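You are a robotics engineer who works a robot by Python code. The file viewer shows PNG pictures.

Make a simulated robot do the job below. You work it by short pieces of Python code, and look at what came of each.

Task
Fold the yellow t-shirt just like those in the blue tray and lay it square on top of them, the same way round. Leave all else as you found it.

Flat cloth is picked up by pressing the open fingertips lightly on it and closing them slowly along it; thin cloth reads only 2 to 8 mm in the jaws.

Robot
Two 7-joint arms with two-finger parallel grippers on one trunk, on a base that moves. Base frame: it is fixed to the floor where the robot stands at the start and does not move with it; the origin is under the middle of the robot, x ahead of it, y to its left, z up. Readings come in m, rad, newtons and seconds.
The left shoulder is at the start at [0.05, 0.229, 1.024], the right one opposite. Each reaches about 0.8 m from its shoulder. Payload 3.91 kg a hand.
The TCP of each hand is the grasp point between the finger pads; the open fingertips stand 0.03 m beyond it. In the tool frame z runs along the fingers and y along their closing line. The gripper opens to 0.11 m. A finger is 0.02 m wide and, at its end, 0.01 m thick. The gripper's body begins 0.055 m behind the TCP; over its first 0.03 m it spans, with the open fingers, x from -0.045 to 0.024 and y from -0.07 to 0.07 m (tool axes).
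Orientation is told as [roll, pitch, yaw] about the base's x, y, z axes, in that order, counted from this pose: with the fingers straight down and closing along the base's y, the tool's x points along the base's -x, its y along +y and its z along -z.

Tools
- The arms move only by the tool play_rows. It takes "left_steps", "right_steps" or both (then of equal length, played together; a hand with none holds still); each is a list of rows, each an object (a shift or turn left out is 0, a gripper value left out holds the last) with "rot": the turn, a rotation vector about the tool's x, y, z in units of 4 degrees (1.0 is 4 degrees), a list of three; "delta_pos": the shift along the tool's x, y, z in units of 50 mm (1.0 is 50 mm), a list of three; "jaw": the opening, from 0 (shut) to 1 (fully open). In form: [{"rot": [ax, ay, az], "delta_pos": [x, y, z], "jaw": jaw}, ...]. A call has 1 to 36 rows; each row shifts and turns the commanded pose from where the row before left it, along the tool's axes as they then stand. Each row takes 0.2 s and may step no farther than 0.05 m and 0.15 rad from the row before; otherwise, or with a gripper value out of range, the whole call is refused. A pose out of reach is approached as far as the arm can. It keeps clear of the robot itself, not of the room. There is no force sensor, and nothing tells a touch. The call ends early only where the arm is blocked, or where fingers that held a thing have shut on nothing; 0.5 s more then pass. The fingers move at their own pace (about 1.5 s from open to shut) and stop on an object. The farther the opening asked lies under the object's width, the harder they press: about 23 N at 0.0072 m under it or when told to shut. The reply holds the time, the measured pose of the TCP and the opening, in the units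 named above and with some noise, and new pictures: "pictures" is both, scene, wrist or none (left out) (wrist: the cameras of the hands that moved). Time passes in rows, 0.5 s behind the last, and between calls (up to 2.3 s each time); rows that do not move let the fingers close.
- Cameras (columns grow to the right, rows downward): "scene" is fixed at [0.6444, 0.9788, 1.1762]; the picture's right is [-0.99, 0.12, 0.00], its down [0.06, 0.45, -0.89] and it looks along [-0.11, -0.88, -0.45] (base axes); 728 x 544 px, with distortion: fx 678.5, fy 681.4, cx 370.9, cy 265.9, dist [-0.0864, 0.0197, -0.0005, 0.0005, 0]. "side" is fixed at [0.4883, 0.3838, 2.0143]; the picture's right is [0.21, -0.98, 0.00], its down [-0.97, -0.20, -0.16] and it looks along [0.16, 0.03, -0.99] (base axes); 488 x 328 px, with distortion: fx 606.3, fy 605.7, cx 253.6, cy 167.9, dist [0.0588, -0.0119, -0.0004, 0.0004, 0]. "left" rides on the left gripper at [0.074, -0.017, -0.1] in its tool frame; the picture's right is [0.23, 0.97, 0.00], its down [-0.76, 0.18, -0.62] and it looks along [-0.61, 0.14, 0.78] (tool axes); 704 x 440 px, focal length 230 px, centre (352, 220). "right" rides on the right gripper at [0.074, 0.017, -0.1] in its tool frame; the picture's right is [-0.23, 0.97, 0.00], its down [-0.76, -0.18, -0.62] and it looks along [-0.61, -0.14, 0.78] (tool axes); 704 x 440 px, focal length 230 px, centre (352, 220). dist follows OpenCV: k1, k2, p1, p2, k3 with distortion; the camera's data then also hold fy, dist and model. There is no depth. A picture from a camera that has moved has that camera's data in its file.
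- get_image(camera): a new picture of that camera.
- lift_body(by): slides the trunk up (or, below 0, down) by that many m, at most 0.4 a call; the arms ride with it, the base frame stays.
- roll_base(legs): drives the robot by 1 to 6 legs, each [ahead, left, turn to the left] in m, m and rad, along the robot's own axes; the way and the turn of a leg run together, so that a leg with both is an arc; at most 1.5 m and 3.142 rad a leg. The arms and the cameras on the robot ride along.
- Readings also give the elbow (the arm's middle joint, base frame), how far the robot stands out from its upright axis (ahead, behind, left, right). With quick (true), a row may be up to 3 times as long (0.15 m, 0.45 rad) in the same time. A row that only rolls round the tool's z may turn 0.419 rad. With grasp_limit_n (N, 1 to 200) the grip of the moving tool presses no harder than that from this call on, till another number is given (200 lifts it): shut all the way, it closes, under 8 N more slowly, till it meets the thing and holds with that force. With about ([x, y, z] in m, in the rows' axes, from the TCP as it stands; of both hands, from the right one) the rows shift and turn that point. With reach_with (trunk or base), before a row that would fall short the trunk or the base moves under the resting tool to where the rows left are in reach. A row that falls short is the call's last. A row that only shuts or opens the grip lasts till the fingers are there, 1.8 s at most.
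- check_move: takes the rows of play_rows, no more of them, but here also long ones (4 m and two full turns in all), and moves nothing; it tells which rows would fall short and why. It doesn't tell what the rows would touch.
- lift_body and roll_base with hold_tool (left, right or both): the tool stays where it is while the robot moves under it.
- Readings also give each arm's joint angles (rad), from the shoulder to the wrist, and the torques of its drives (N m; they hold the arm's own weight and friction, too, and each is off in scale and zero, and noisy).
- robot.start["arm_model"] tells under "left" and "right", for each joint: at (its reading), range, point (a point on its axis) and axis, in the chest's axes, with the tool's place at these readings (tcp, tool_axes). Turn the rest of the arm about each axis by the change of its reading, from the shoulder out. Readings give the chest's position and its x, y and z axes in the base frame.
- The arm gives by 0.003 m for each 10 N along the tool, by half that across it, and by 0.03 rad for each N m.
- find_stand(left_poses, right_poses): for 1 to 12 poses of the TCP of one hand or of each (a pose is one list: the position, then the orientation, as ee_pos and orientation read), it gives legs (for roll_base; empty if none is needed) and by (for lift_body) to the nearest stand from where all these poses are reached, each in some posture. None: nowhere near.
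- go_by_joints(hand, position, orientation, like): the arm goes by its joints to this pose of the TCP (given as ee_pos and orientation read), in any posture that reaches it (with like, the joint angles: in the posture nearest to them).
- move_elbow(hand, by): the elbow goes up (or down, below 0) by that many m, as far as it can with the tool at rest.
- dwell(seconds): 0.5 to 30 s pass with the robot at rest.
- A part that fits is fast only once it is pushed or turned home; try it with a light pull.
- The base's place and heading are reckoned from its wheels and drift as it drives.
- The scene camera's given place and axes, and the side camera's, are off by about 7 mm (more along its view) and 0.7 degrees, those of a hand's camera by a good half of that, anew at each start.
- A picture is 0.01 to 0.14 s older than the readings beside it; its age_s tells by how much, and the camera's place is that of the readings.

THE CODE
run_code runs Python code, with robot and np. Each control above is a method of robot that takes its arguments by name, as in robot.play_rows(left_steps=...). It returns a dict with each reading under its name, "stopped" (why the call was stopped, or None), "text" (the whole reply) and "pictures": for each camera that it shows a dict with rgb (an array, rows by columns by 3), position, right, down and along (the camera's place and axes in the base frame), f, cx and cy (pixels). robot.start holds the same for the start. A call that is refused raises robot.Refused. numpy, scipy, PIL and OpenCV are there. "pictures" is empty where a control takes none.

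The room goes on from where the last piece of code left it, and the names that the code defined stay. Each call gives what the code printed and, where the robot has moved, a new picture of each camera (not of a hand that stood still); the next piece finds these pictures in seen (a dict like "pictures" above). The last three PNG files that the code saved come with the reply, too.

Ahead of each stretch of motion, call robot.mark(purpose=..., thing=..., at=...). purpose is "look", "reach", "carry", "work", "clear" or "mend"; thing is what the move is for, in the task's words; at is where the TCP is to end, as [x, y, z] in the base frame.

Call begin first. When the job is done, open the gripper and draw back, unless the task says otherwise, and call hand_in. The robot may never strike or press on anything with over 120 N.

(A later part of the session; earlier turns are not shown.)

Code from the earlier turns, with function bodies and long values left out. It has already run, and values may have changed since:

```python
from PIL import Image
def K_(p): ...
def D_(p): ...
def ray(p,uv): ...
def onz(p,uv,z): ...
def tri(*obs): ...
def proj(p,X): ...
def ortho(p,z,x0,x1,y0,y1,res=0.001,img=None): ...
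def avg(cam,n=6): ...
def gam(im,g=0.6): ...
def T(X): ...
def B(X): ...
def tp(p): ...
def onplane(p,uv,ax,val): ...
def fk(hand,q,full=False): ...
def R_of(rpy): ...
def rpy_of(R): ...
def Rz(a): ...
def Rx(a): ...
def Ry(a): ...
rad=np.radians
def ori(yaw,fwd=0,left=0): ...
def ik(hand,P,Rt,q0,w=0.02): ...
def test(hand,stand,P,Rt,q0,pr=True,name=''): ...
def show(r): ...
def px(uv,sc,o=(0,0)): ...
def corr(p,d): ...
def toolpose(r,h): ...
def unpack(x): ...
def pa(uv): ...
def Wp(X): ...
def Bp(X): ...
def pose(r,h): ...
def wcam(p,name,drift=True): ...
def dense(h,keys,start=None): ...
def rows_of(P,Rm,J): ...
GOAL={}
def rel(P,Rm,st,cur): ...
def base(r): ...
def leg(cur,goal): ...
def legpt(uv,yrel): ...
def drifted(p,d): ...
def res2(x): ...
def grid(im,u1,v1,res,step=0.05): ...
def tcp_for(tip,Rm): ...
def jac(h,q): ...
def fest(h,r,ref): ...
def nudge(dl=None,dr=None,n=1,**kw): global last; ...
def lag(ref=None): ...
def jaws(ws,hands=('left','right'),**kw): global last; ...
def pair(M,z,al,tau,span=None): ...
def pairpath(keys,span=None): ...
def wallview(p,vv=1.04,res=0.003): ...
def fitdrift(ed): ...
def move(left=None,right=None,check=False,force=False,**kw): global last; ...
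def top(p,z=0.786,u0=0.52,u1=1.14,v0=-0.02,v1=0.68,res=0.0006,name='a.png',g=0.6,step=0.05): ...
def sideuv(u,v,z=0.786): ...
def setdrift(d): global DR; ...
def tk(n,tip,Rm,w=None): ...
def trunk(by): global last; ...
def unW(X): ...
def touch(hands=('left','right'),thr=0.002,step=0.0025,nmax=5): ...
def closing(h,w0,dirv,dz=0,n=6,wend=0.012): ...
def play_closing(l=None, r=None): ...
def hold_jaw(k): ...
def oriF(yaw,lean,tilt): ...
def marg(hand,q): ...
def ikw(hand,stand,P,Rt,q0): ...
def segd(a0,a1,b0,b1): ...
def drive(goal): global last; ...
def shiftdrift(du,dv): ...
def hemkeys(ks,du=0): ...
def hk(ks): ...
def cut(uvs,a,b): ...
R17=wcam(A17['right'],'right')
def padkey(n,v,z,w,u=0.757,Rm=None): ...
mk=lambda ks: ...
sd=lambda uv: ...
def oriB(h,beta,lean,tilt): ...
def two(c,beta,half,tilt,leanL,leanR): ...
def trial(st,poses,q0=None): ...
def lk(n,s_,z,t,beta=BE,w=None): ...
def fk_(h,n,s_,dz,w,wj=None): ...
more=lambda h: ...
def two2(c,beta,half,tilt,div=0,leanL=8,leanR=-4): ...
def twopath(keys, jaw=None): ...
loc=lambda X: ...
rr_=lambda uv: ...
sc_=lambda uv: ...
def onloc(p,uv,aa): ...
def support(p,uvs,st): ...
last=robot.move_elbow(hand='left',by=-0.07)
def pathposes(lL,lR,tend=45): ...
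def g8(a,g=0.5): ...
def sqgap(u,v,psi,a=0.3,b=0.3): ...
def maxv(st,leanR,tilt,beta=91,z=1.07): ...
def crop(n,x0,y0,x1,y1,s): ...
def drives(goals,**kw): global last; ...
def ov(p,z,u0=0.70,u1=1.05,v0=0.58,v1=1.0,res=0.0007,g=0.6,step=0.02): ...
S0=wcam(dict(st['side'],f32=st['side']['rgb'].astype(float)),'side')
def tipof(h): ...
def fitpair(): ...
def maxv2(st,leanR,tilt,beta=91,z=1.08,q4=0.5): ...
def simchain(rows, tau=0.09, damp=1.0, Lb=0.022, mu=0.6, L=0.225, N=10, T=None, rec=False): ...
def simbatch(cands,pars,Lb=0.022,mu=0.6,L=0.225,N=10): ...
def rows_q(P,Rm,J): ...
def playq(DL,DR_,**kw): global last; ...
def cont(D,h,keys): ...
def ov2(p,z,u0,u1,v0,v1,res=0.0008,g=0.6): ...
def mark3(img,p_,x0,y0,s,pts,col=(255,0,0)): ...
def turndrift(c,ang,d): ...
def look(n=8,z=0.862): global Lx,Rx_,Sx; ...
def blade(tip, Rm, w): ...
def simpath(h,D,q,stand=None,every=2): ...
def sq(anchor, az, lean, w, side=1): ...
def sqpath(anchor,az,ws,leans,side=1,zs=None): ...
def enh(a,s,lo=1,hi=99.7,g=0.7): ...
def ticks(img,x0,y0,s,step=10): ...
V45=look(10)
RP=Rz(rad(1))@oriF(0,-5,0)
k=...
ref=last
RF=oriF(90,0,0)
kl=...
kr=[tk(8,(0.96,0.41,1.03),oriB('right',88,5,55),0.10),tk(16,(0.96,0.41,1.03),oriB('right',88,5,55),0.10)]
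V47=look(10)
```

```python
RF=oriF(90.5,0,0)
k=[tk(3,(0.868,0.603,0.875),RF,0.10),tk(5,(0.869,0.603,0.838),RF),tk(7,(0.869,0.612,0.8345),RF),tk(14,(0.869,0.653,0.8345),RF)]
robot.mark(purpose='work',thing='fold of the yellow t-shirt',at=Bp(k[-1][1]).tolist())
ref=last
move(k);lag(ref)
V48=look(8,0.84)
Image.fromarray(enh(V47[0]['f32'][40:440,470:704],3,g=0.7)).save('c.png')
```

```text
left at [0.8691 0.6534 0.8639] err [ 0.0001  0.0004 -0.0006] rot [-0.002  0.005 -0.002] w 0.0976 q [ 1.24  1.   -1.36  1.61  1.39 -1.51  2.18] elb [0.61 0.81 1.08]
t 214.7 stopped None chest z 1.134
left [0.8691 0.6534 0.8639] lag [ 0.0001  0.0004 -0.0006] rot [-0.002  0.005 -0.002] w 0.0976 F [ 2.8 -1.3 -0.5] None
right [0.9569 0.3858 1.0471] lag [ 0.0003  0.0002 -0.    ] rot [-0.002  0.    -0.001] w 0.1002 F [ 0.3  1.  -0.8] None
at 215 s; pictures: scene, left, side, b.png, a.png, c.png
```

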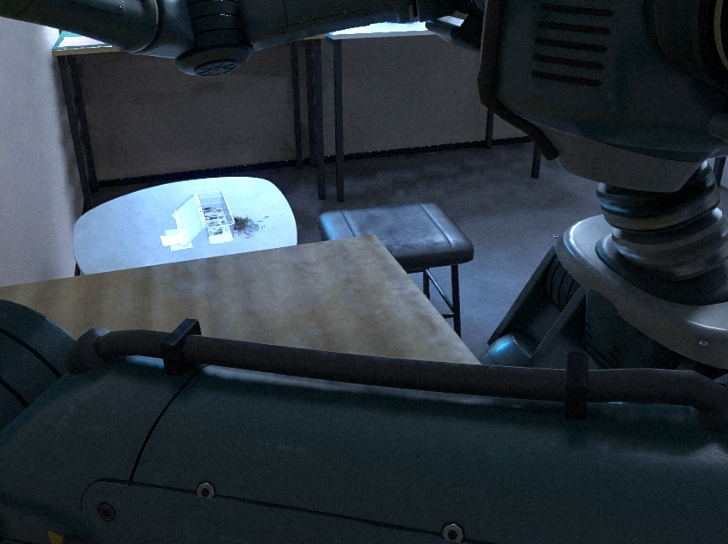

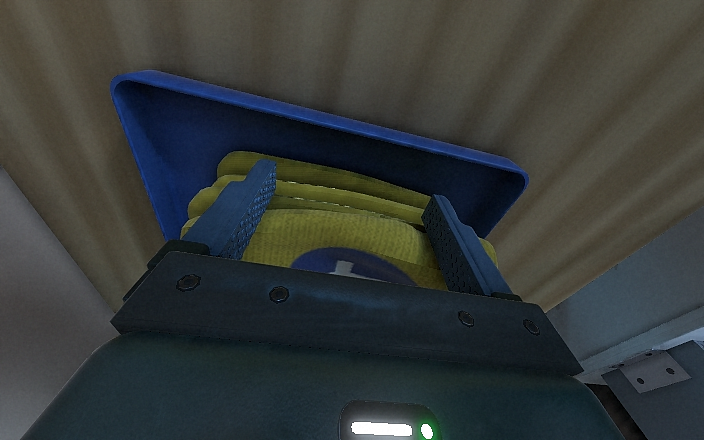

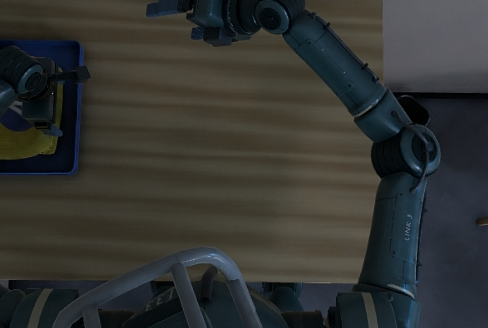

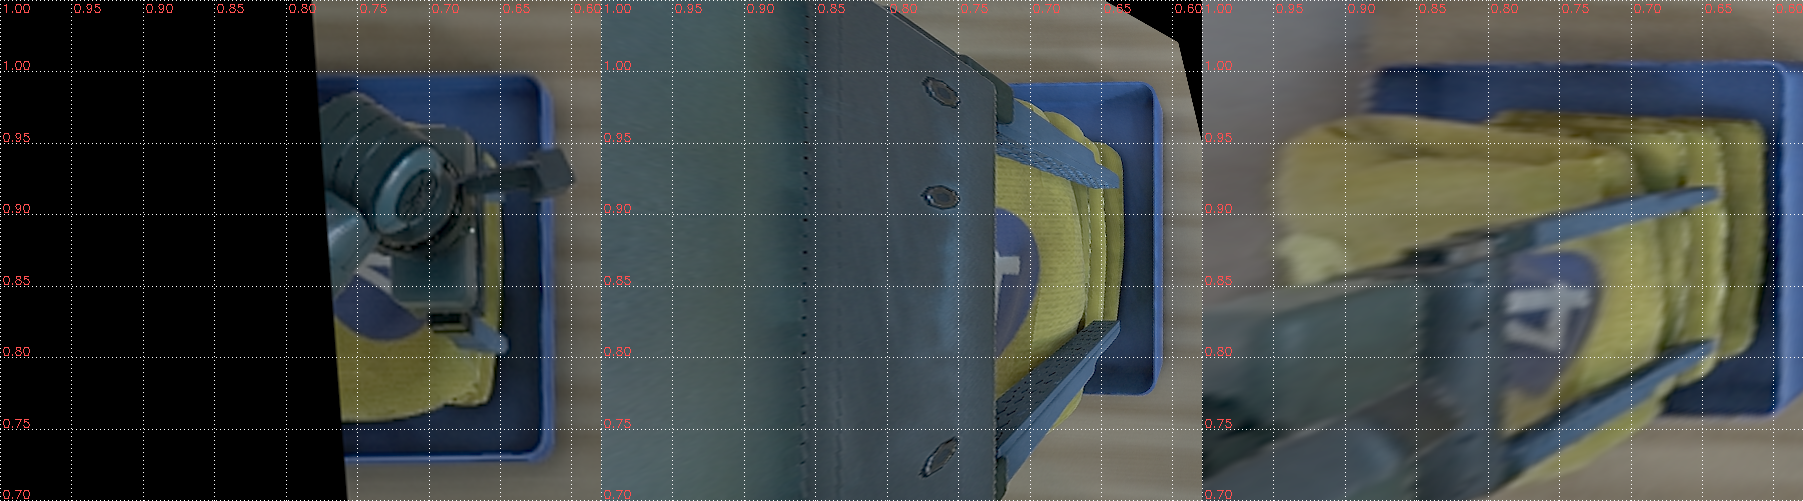

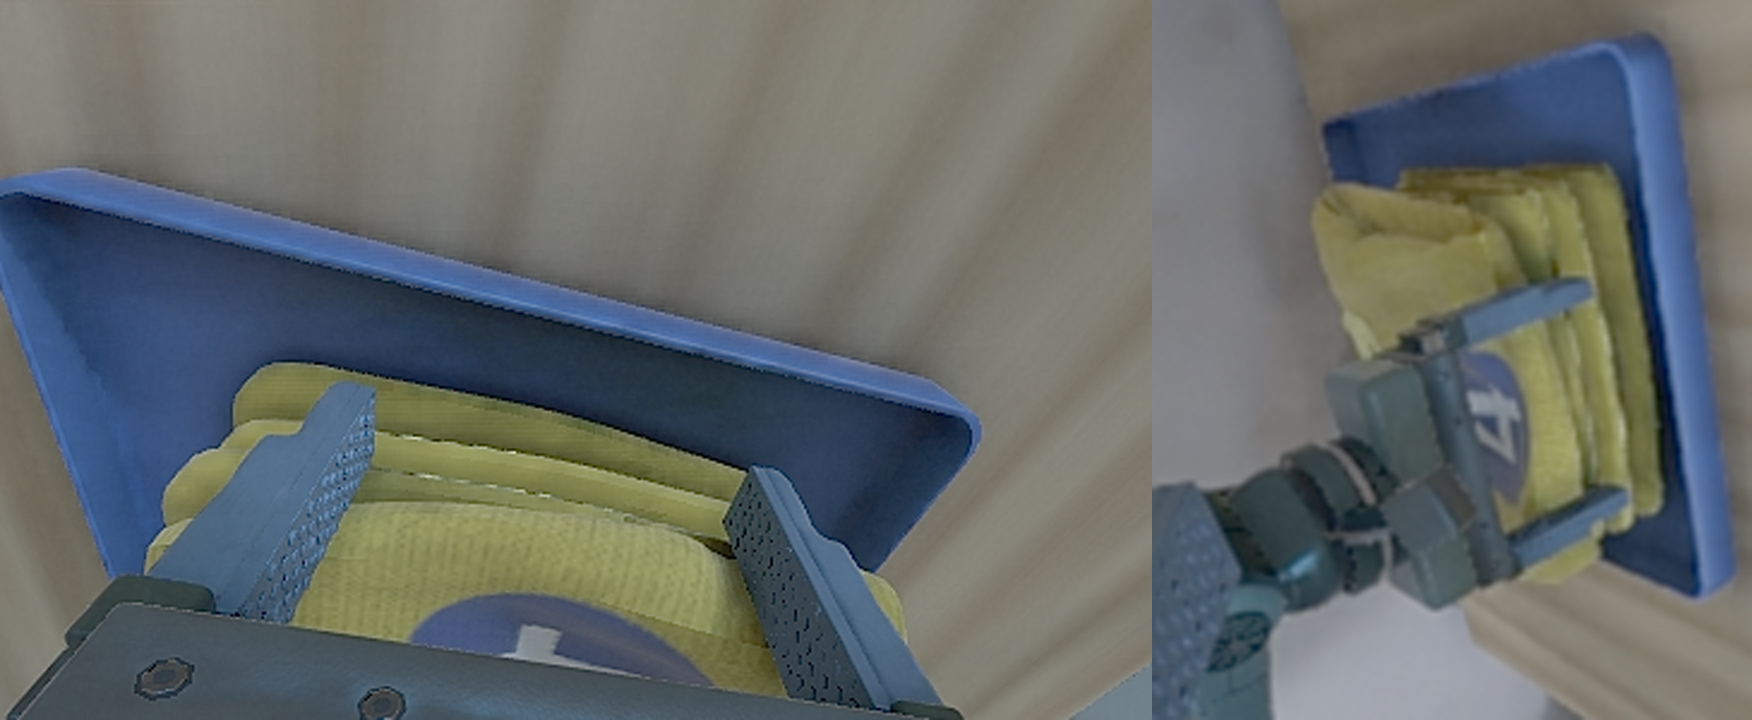

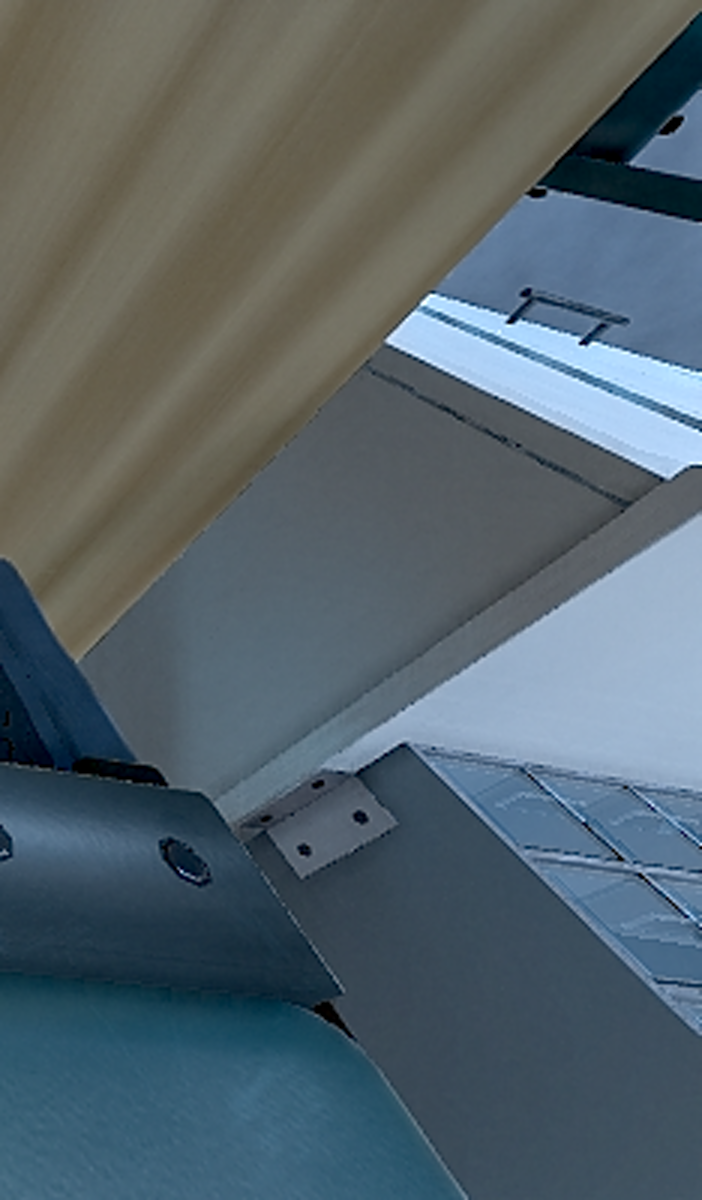

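```python
RV=oriF(90,12,-2)
k=[tk(2,(0.869,0.636,0.842),RF),tk(5,(0.869,0.635,0.925),oriF(90,3,0),0.108),tk(10,(0.875,0.725,1.03),RV,0.11)]
simpath('left',dense('left',k,GOAL['left']),np.array(last['left_joint angles']),every=5)
robot.mark(purpose='clear',thing='yellow t-shirt',at=Bp(k[-1][1]).tolist())
move(k)
V49=look(16)
Image.fromarray(np.hstack([ov2(R17,0.838,0.70,1.03,0.6,0.95,0.0006),ov2(V49[0],0.862,0.70,1.03,0.6,0.95,0.0006),ov2(V49[1],0.862,0.70,1.03,0.6,0.95,0.0006)])).save('b.png')
print(V49[0]['position'],V49[1]['position'])
```

```text
5 e 0.0000 m 0.37 [ 1.43  1.02 -1.35  1.72  1.48 -1.64  2.26] elb [0.61 0.81 1.11] wr [0.86 0.64 1.14]
   10 e 0.0000 m 0.32 [ 1.66  1.21 -1.33  1.64  1.57 -1.68  2.01] elb [0.56 0.84 1.15] wr [0.83 0.73 1.25]
left at [0.8687 0.7261 1.0585] err [-0.0001  0.0001 -0.0008] rot [-0.     0.003  0.   ] w 0.1086 q [ 1.52  1.18 -1.15  1.65  1.52 -1.74  2.02] elb [0.57 0.84 1.14]
t 217.2 stopped None chest z 1.1348
[0.8701 0.6544 1.1583] [1.0155 0.2891 1.0951]
at 217 s; pictures: scene, left, side, a.png, b.png
```

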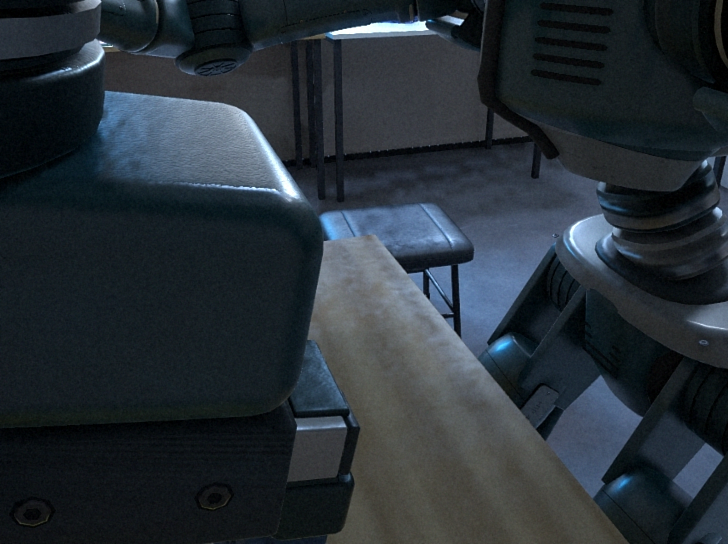

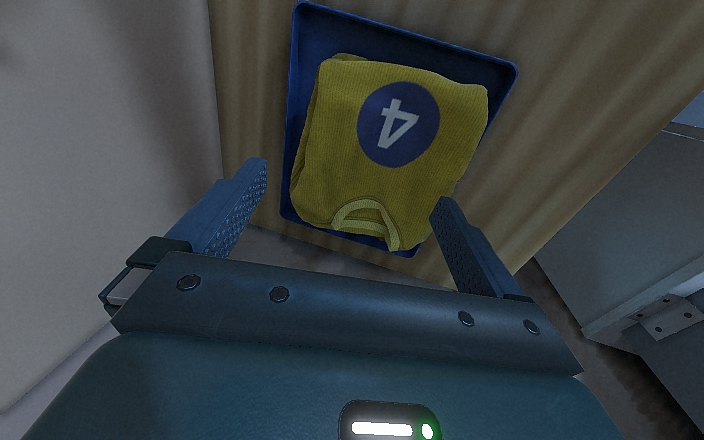

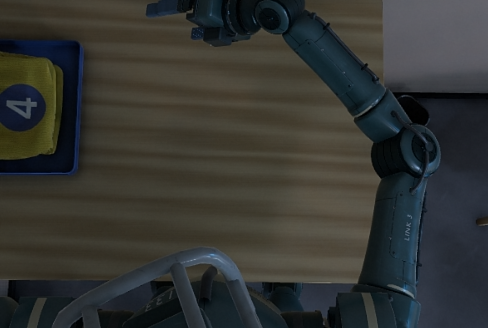

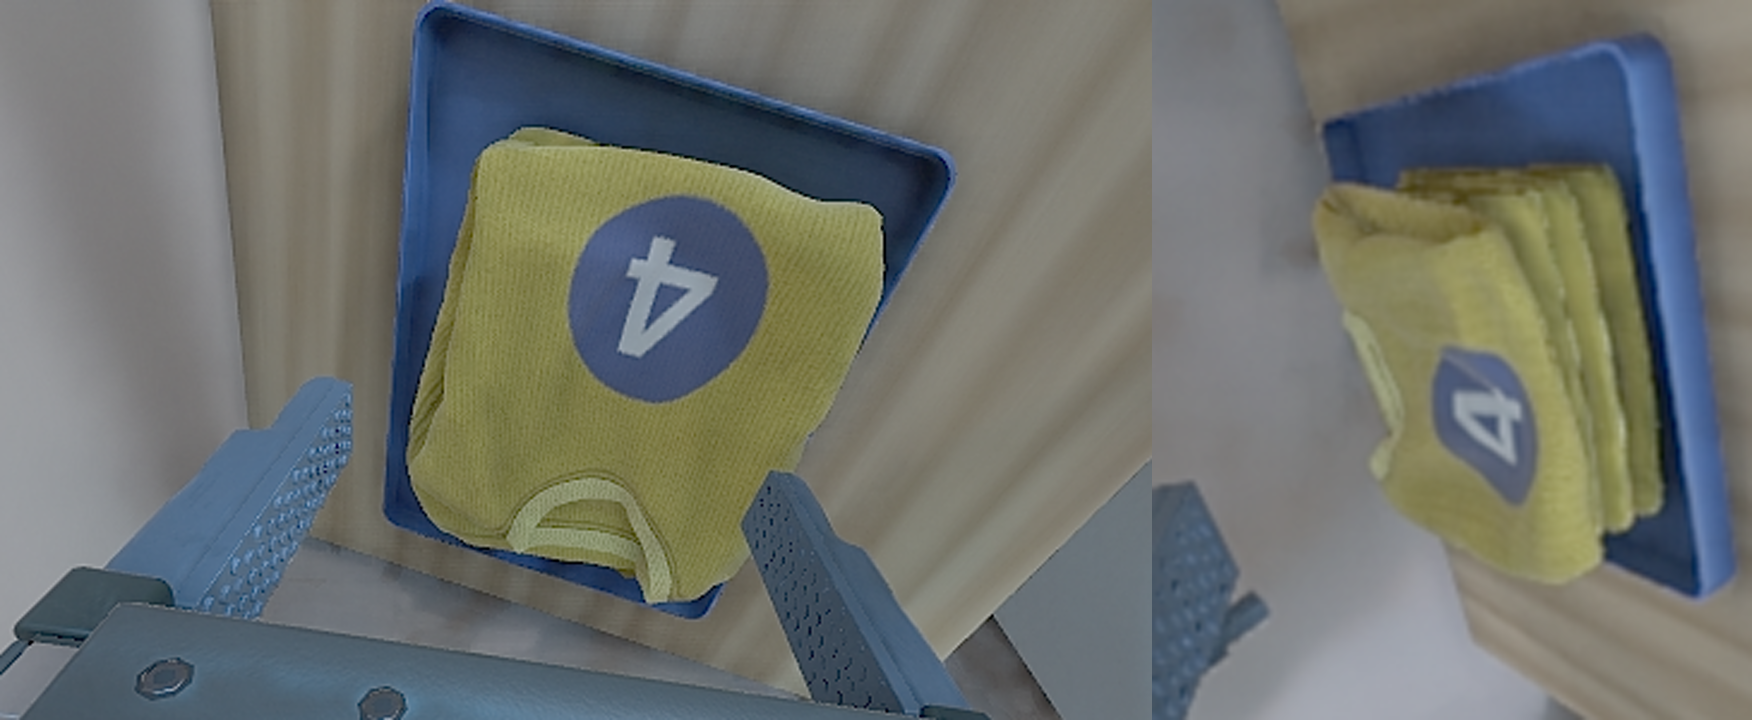

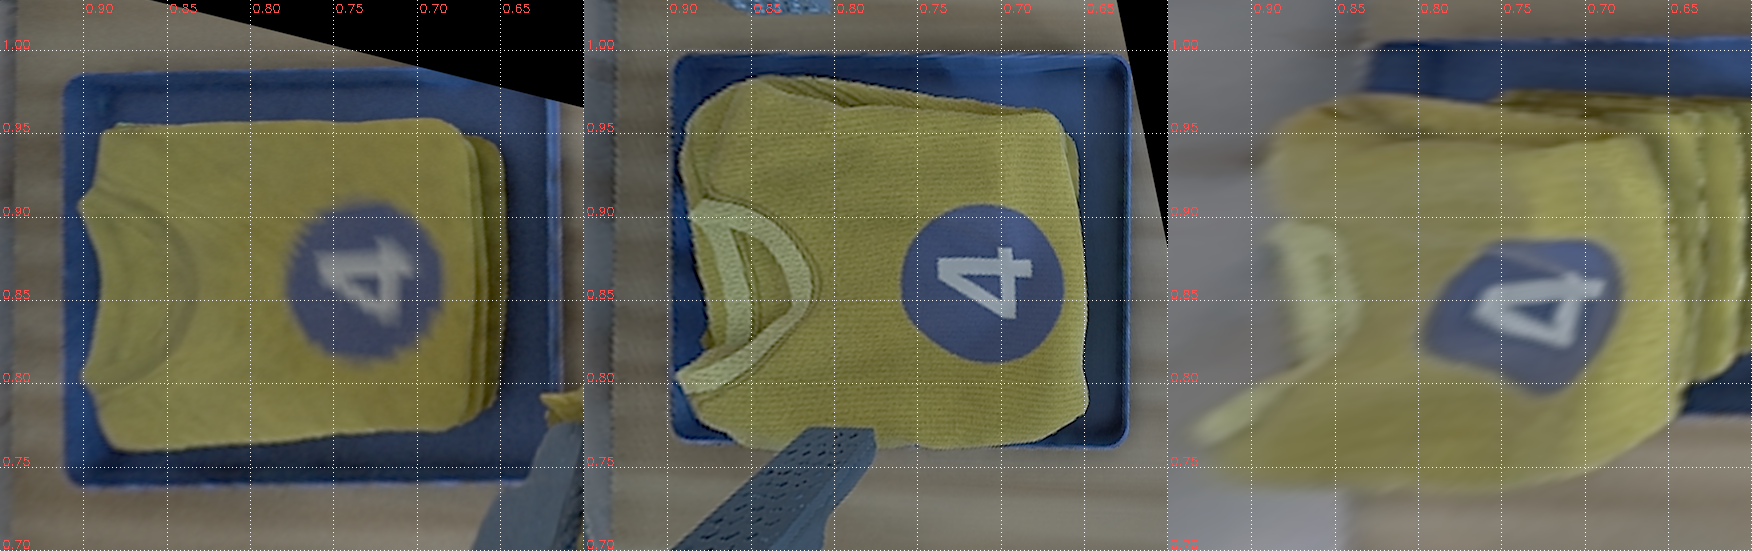

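```python
La=wcam(avg('left',24),'left');Ra=wcam(avg('right',32),'right');Sa=wcam(avg('side',24),'side')
b=enh(Ra['f32'][90:225,295:405],8)
mark3(b,Ra,295,90,8,[((0.80,0.875,z),'%.2f'%z) for z in (0.85,0.86,0.87,0.88,0.89,0.90)]+[((0.785,0.78,z),'%.2f'%z) for z in (0.85,0.86,0.87,0.88,0.89,0.90)]+[((0.90,0.885,z),'%.2f'%z) for z in (0.85,0.86,0.87,0.88)])
a=enh(La['f32'][45:265,280:500],4);a=ticks(a,280,45,4);b=ticks(b,295,90,8)
a=np.vstack([a,np.zeros((b.shape[0]-a.shape[0],a.shape[1],3),np.uint8)])
Image.fromarray(np.hstack([a,b])).save('a.png')
Image.fromarray(np.hstack([ov2(S0,0.82,0.70,1.03,0.6,0.80,0.0005),ov2(Sa,0.82,0.70,1.03,0.6,0.80,0.0005),ov2(Sa,0.865,0.70,1.03,0.6,0.80,0.0005)])).save('b.png')
```

```text
at 217 s; pictures: a.png, b.png
```

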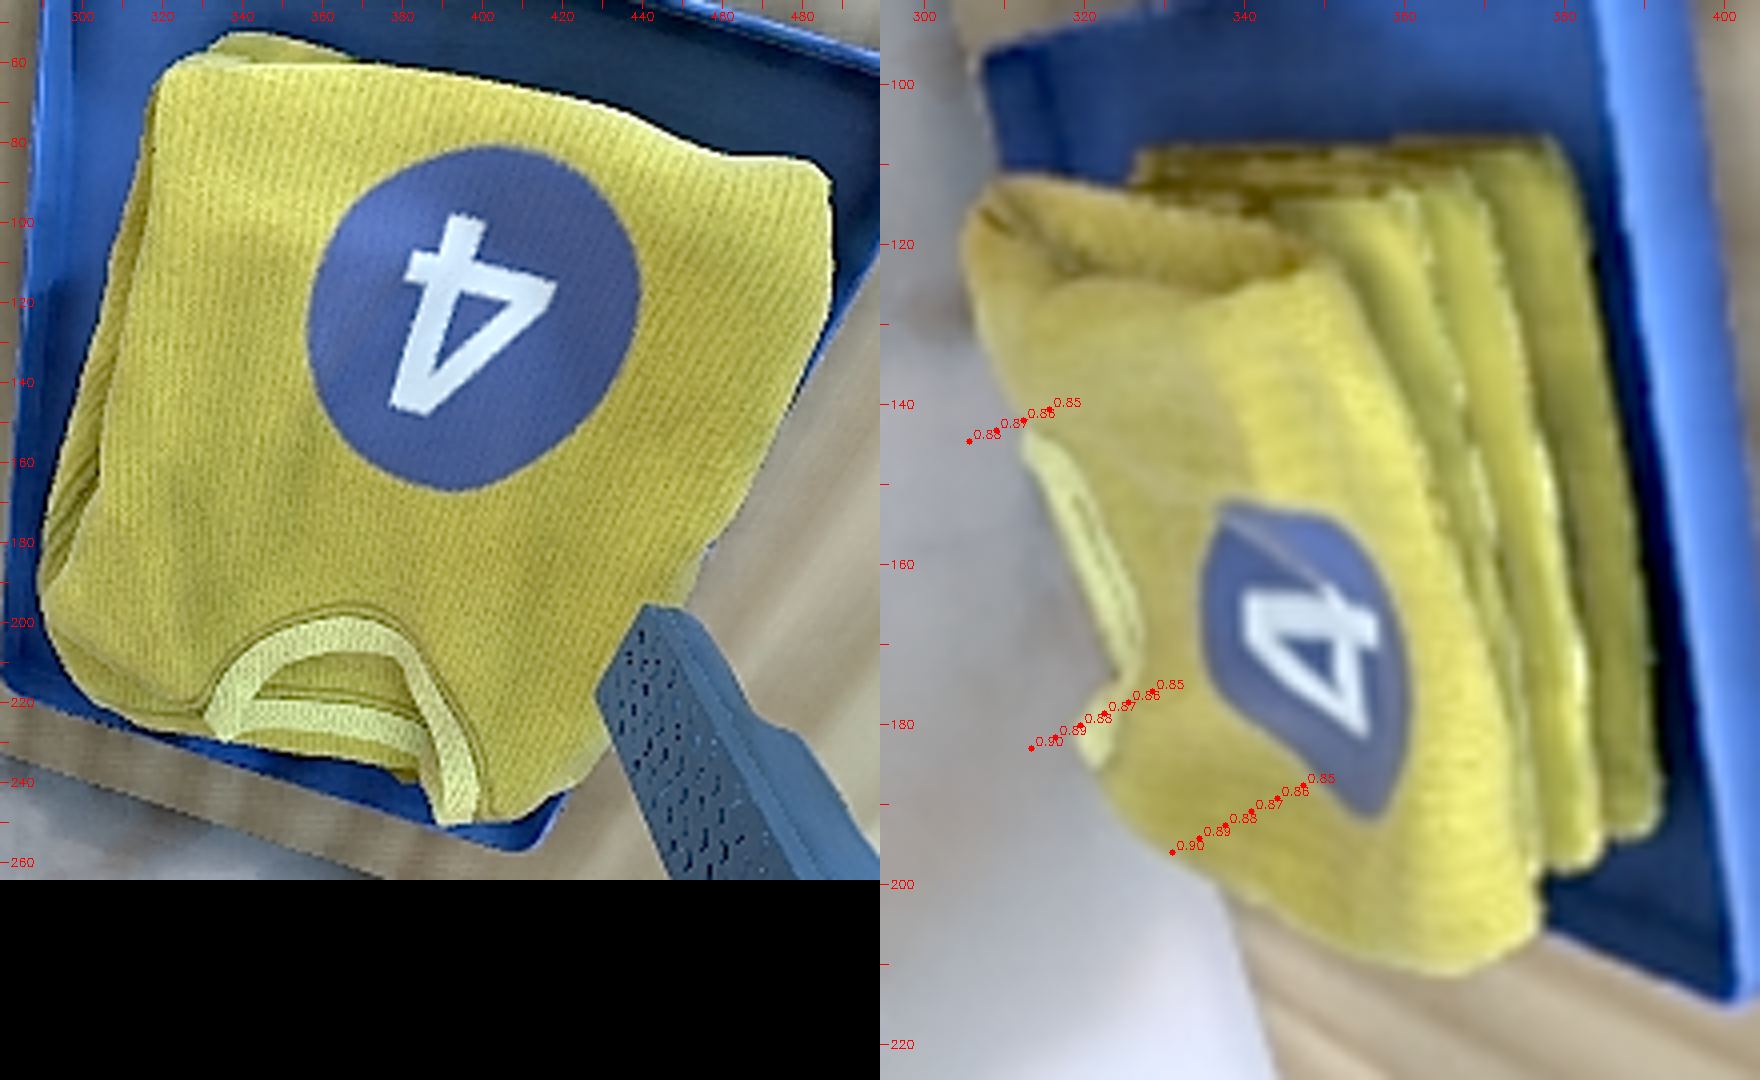

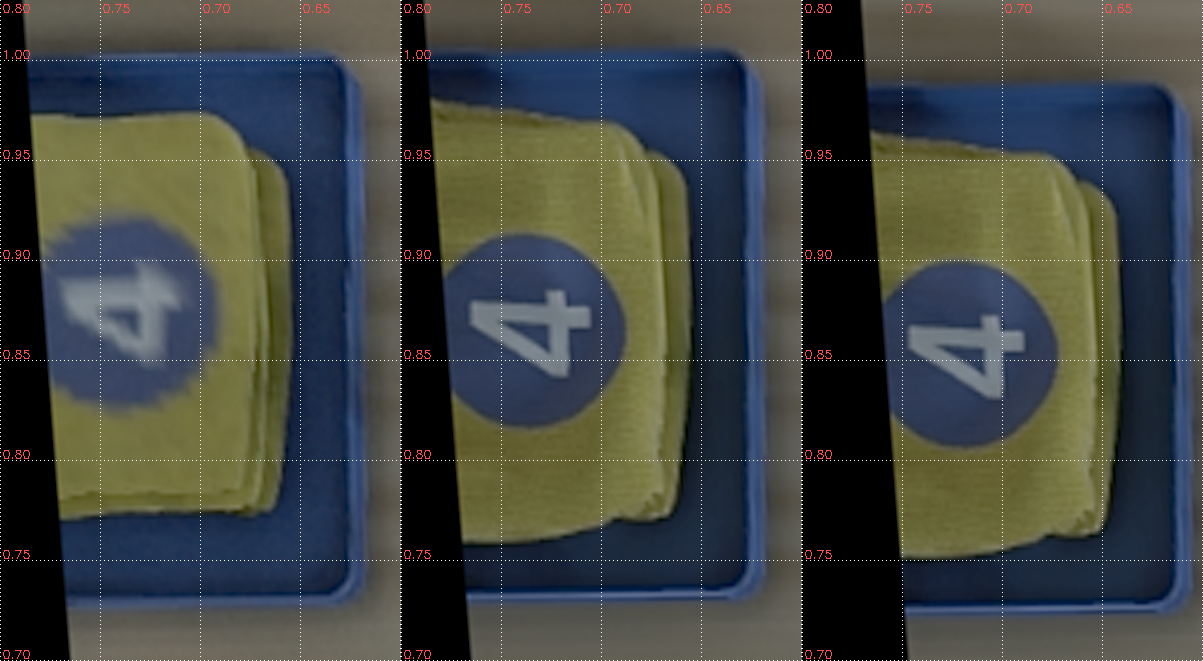

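```python
k=[tk(6,(0.80,0.54,1.04),oriF(80,22,4),0.11)]
simpath('left',dense('left',k,GOAL['left']),np.array(last['left_joint angles']),every=2)
robot.mark(purpose='clear',thing='yellow t-shirt',at=Bp(k[-1][1]).tolist())
move(k)
V50=look(12)
Image.fromarray(np.hstack([ov2(V49[0],0.865,0.70,1.03,0.6,0.95,0.0006),ov2(V50[0],0.865,0.70,1.03,0.6,0.95,0.0006),ov2(V50[2],0.865,0.70,1.03,0.6,0.95,0.0006)])).save('b.png')
print(last['left_gripper_width'],last['right_gripper_width'])
```

```text
2 e 0.0000 m 0.29 [ 1.56  1.19 -1.19  1.9   1.51 -1.72  2.2 ] elb [0.57 0.84 1.14] wr [0.79 0.66 1.25]
   4 e 0.0000 m 0.28 [ 1.63  1.12 -1.25  2.09  1.49 -1.73  2.4 ] elb [0.59 0.83 1.15] wr [0.75 0.59 1.24]
   6 e 0.0000 m 0.26 [ 1.73  0.98 -1.33  2.23  1.48 -1.75  2.61] elb [0.62 0.8  1.17] wr [0.72 0.53 1.24]
left at [0.7878 0.5373 1.067 ] err [-0.0009 -0.0007 -0.0007] rot [ 0.005 -0.006  0.001] w 0.1086 q [ 1.59  0.94 -1.18  2.24  1.43 -1.84  2.62] elb [0.63 0.8  1.15]
t 218.9 stopped None chest z 1.1343
0.1086 0.1002
at 219 s; pictures: scene, left, side, a.png, b.png
```

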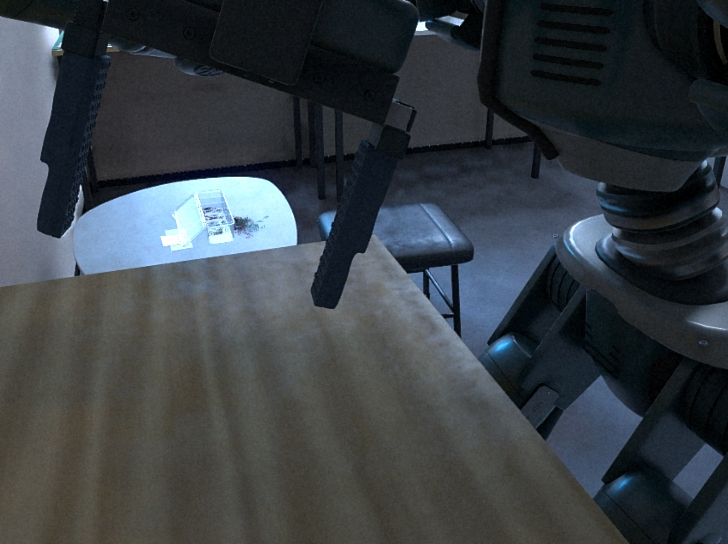

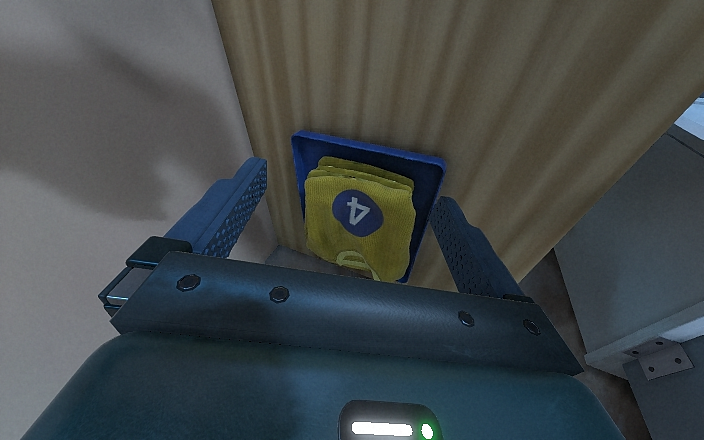

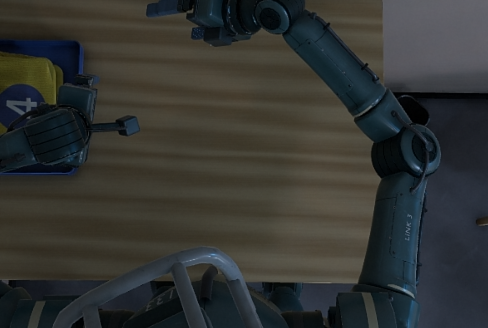

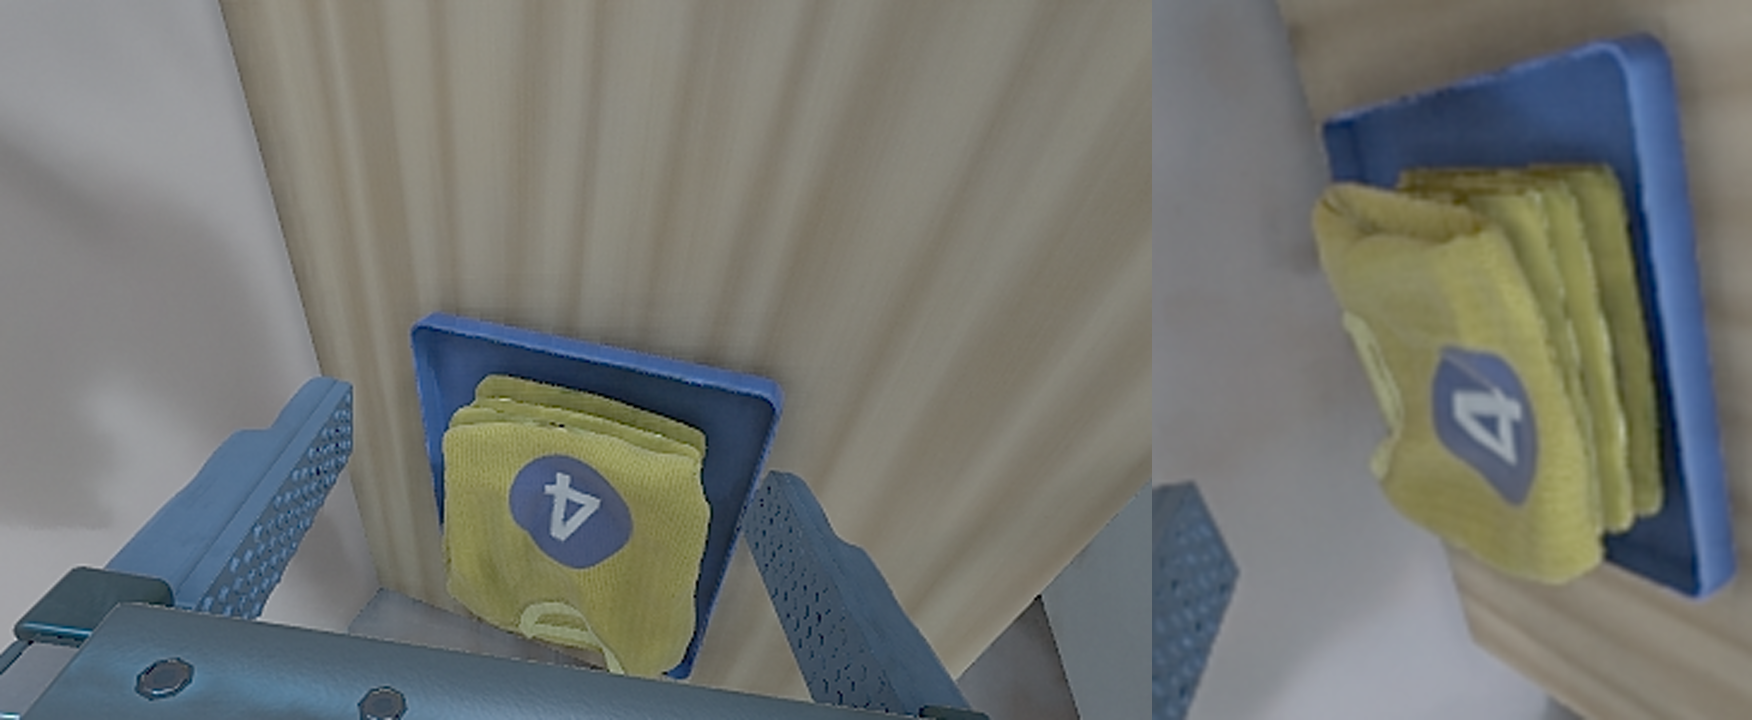

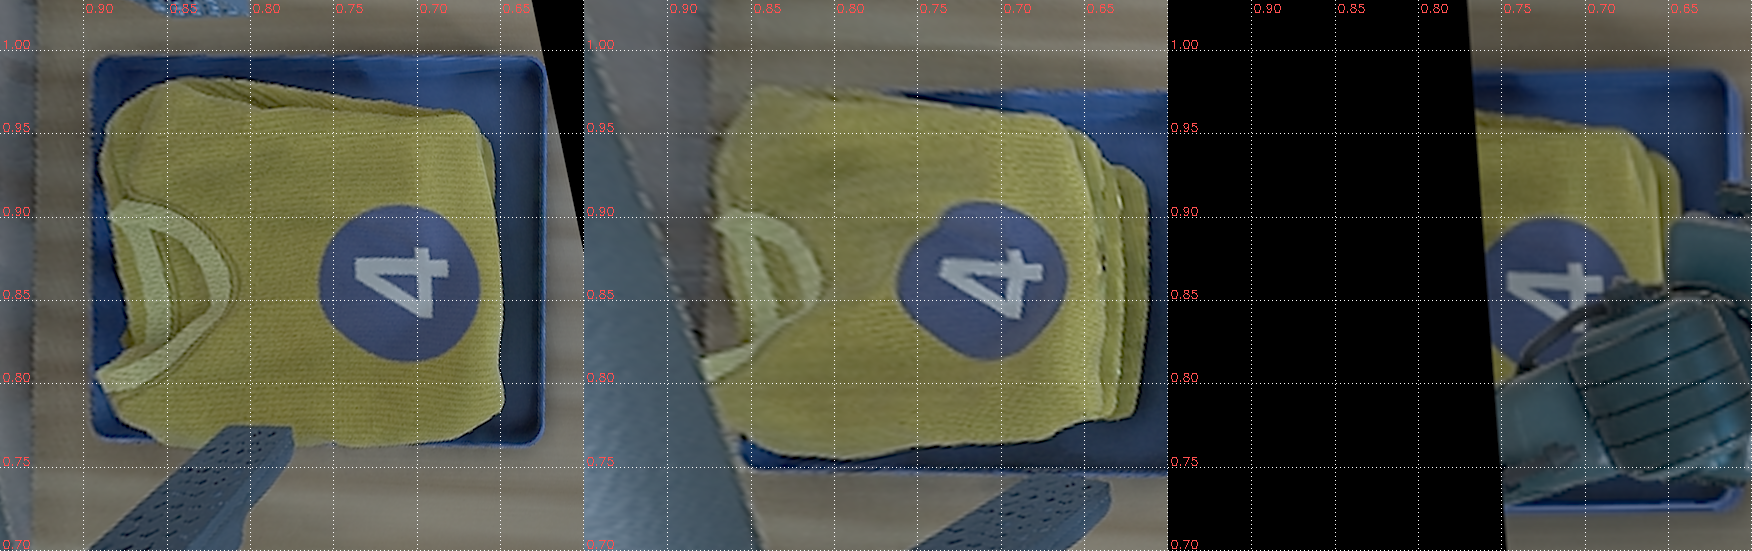

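Request:
hand_in()

```text
Handed in.
```

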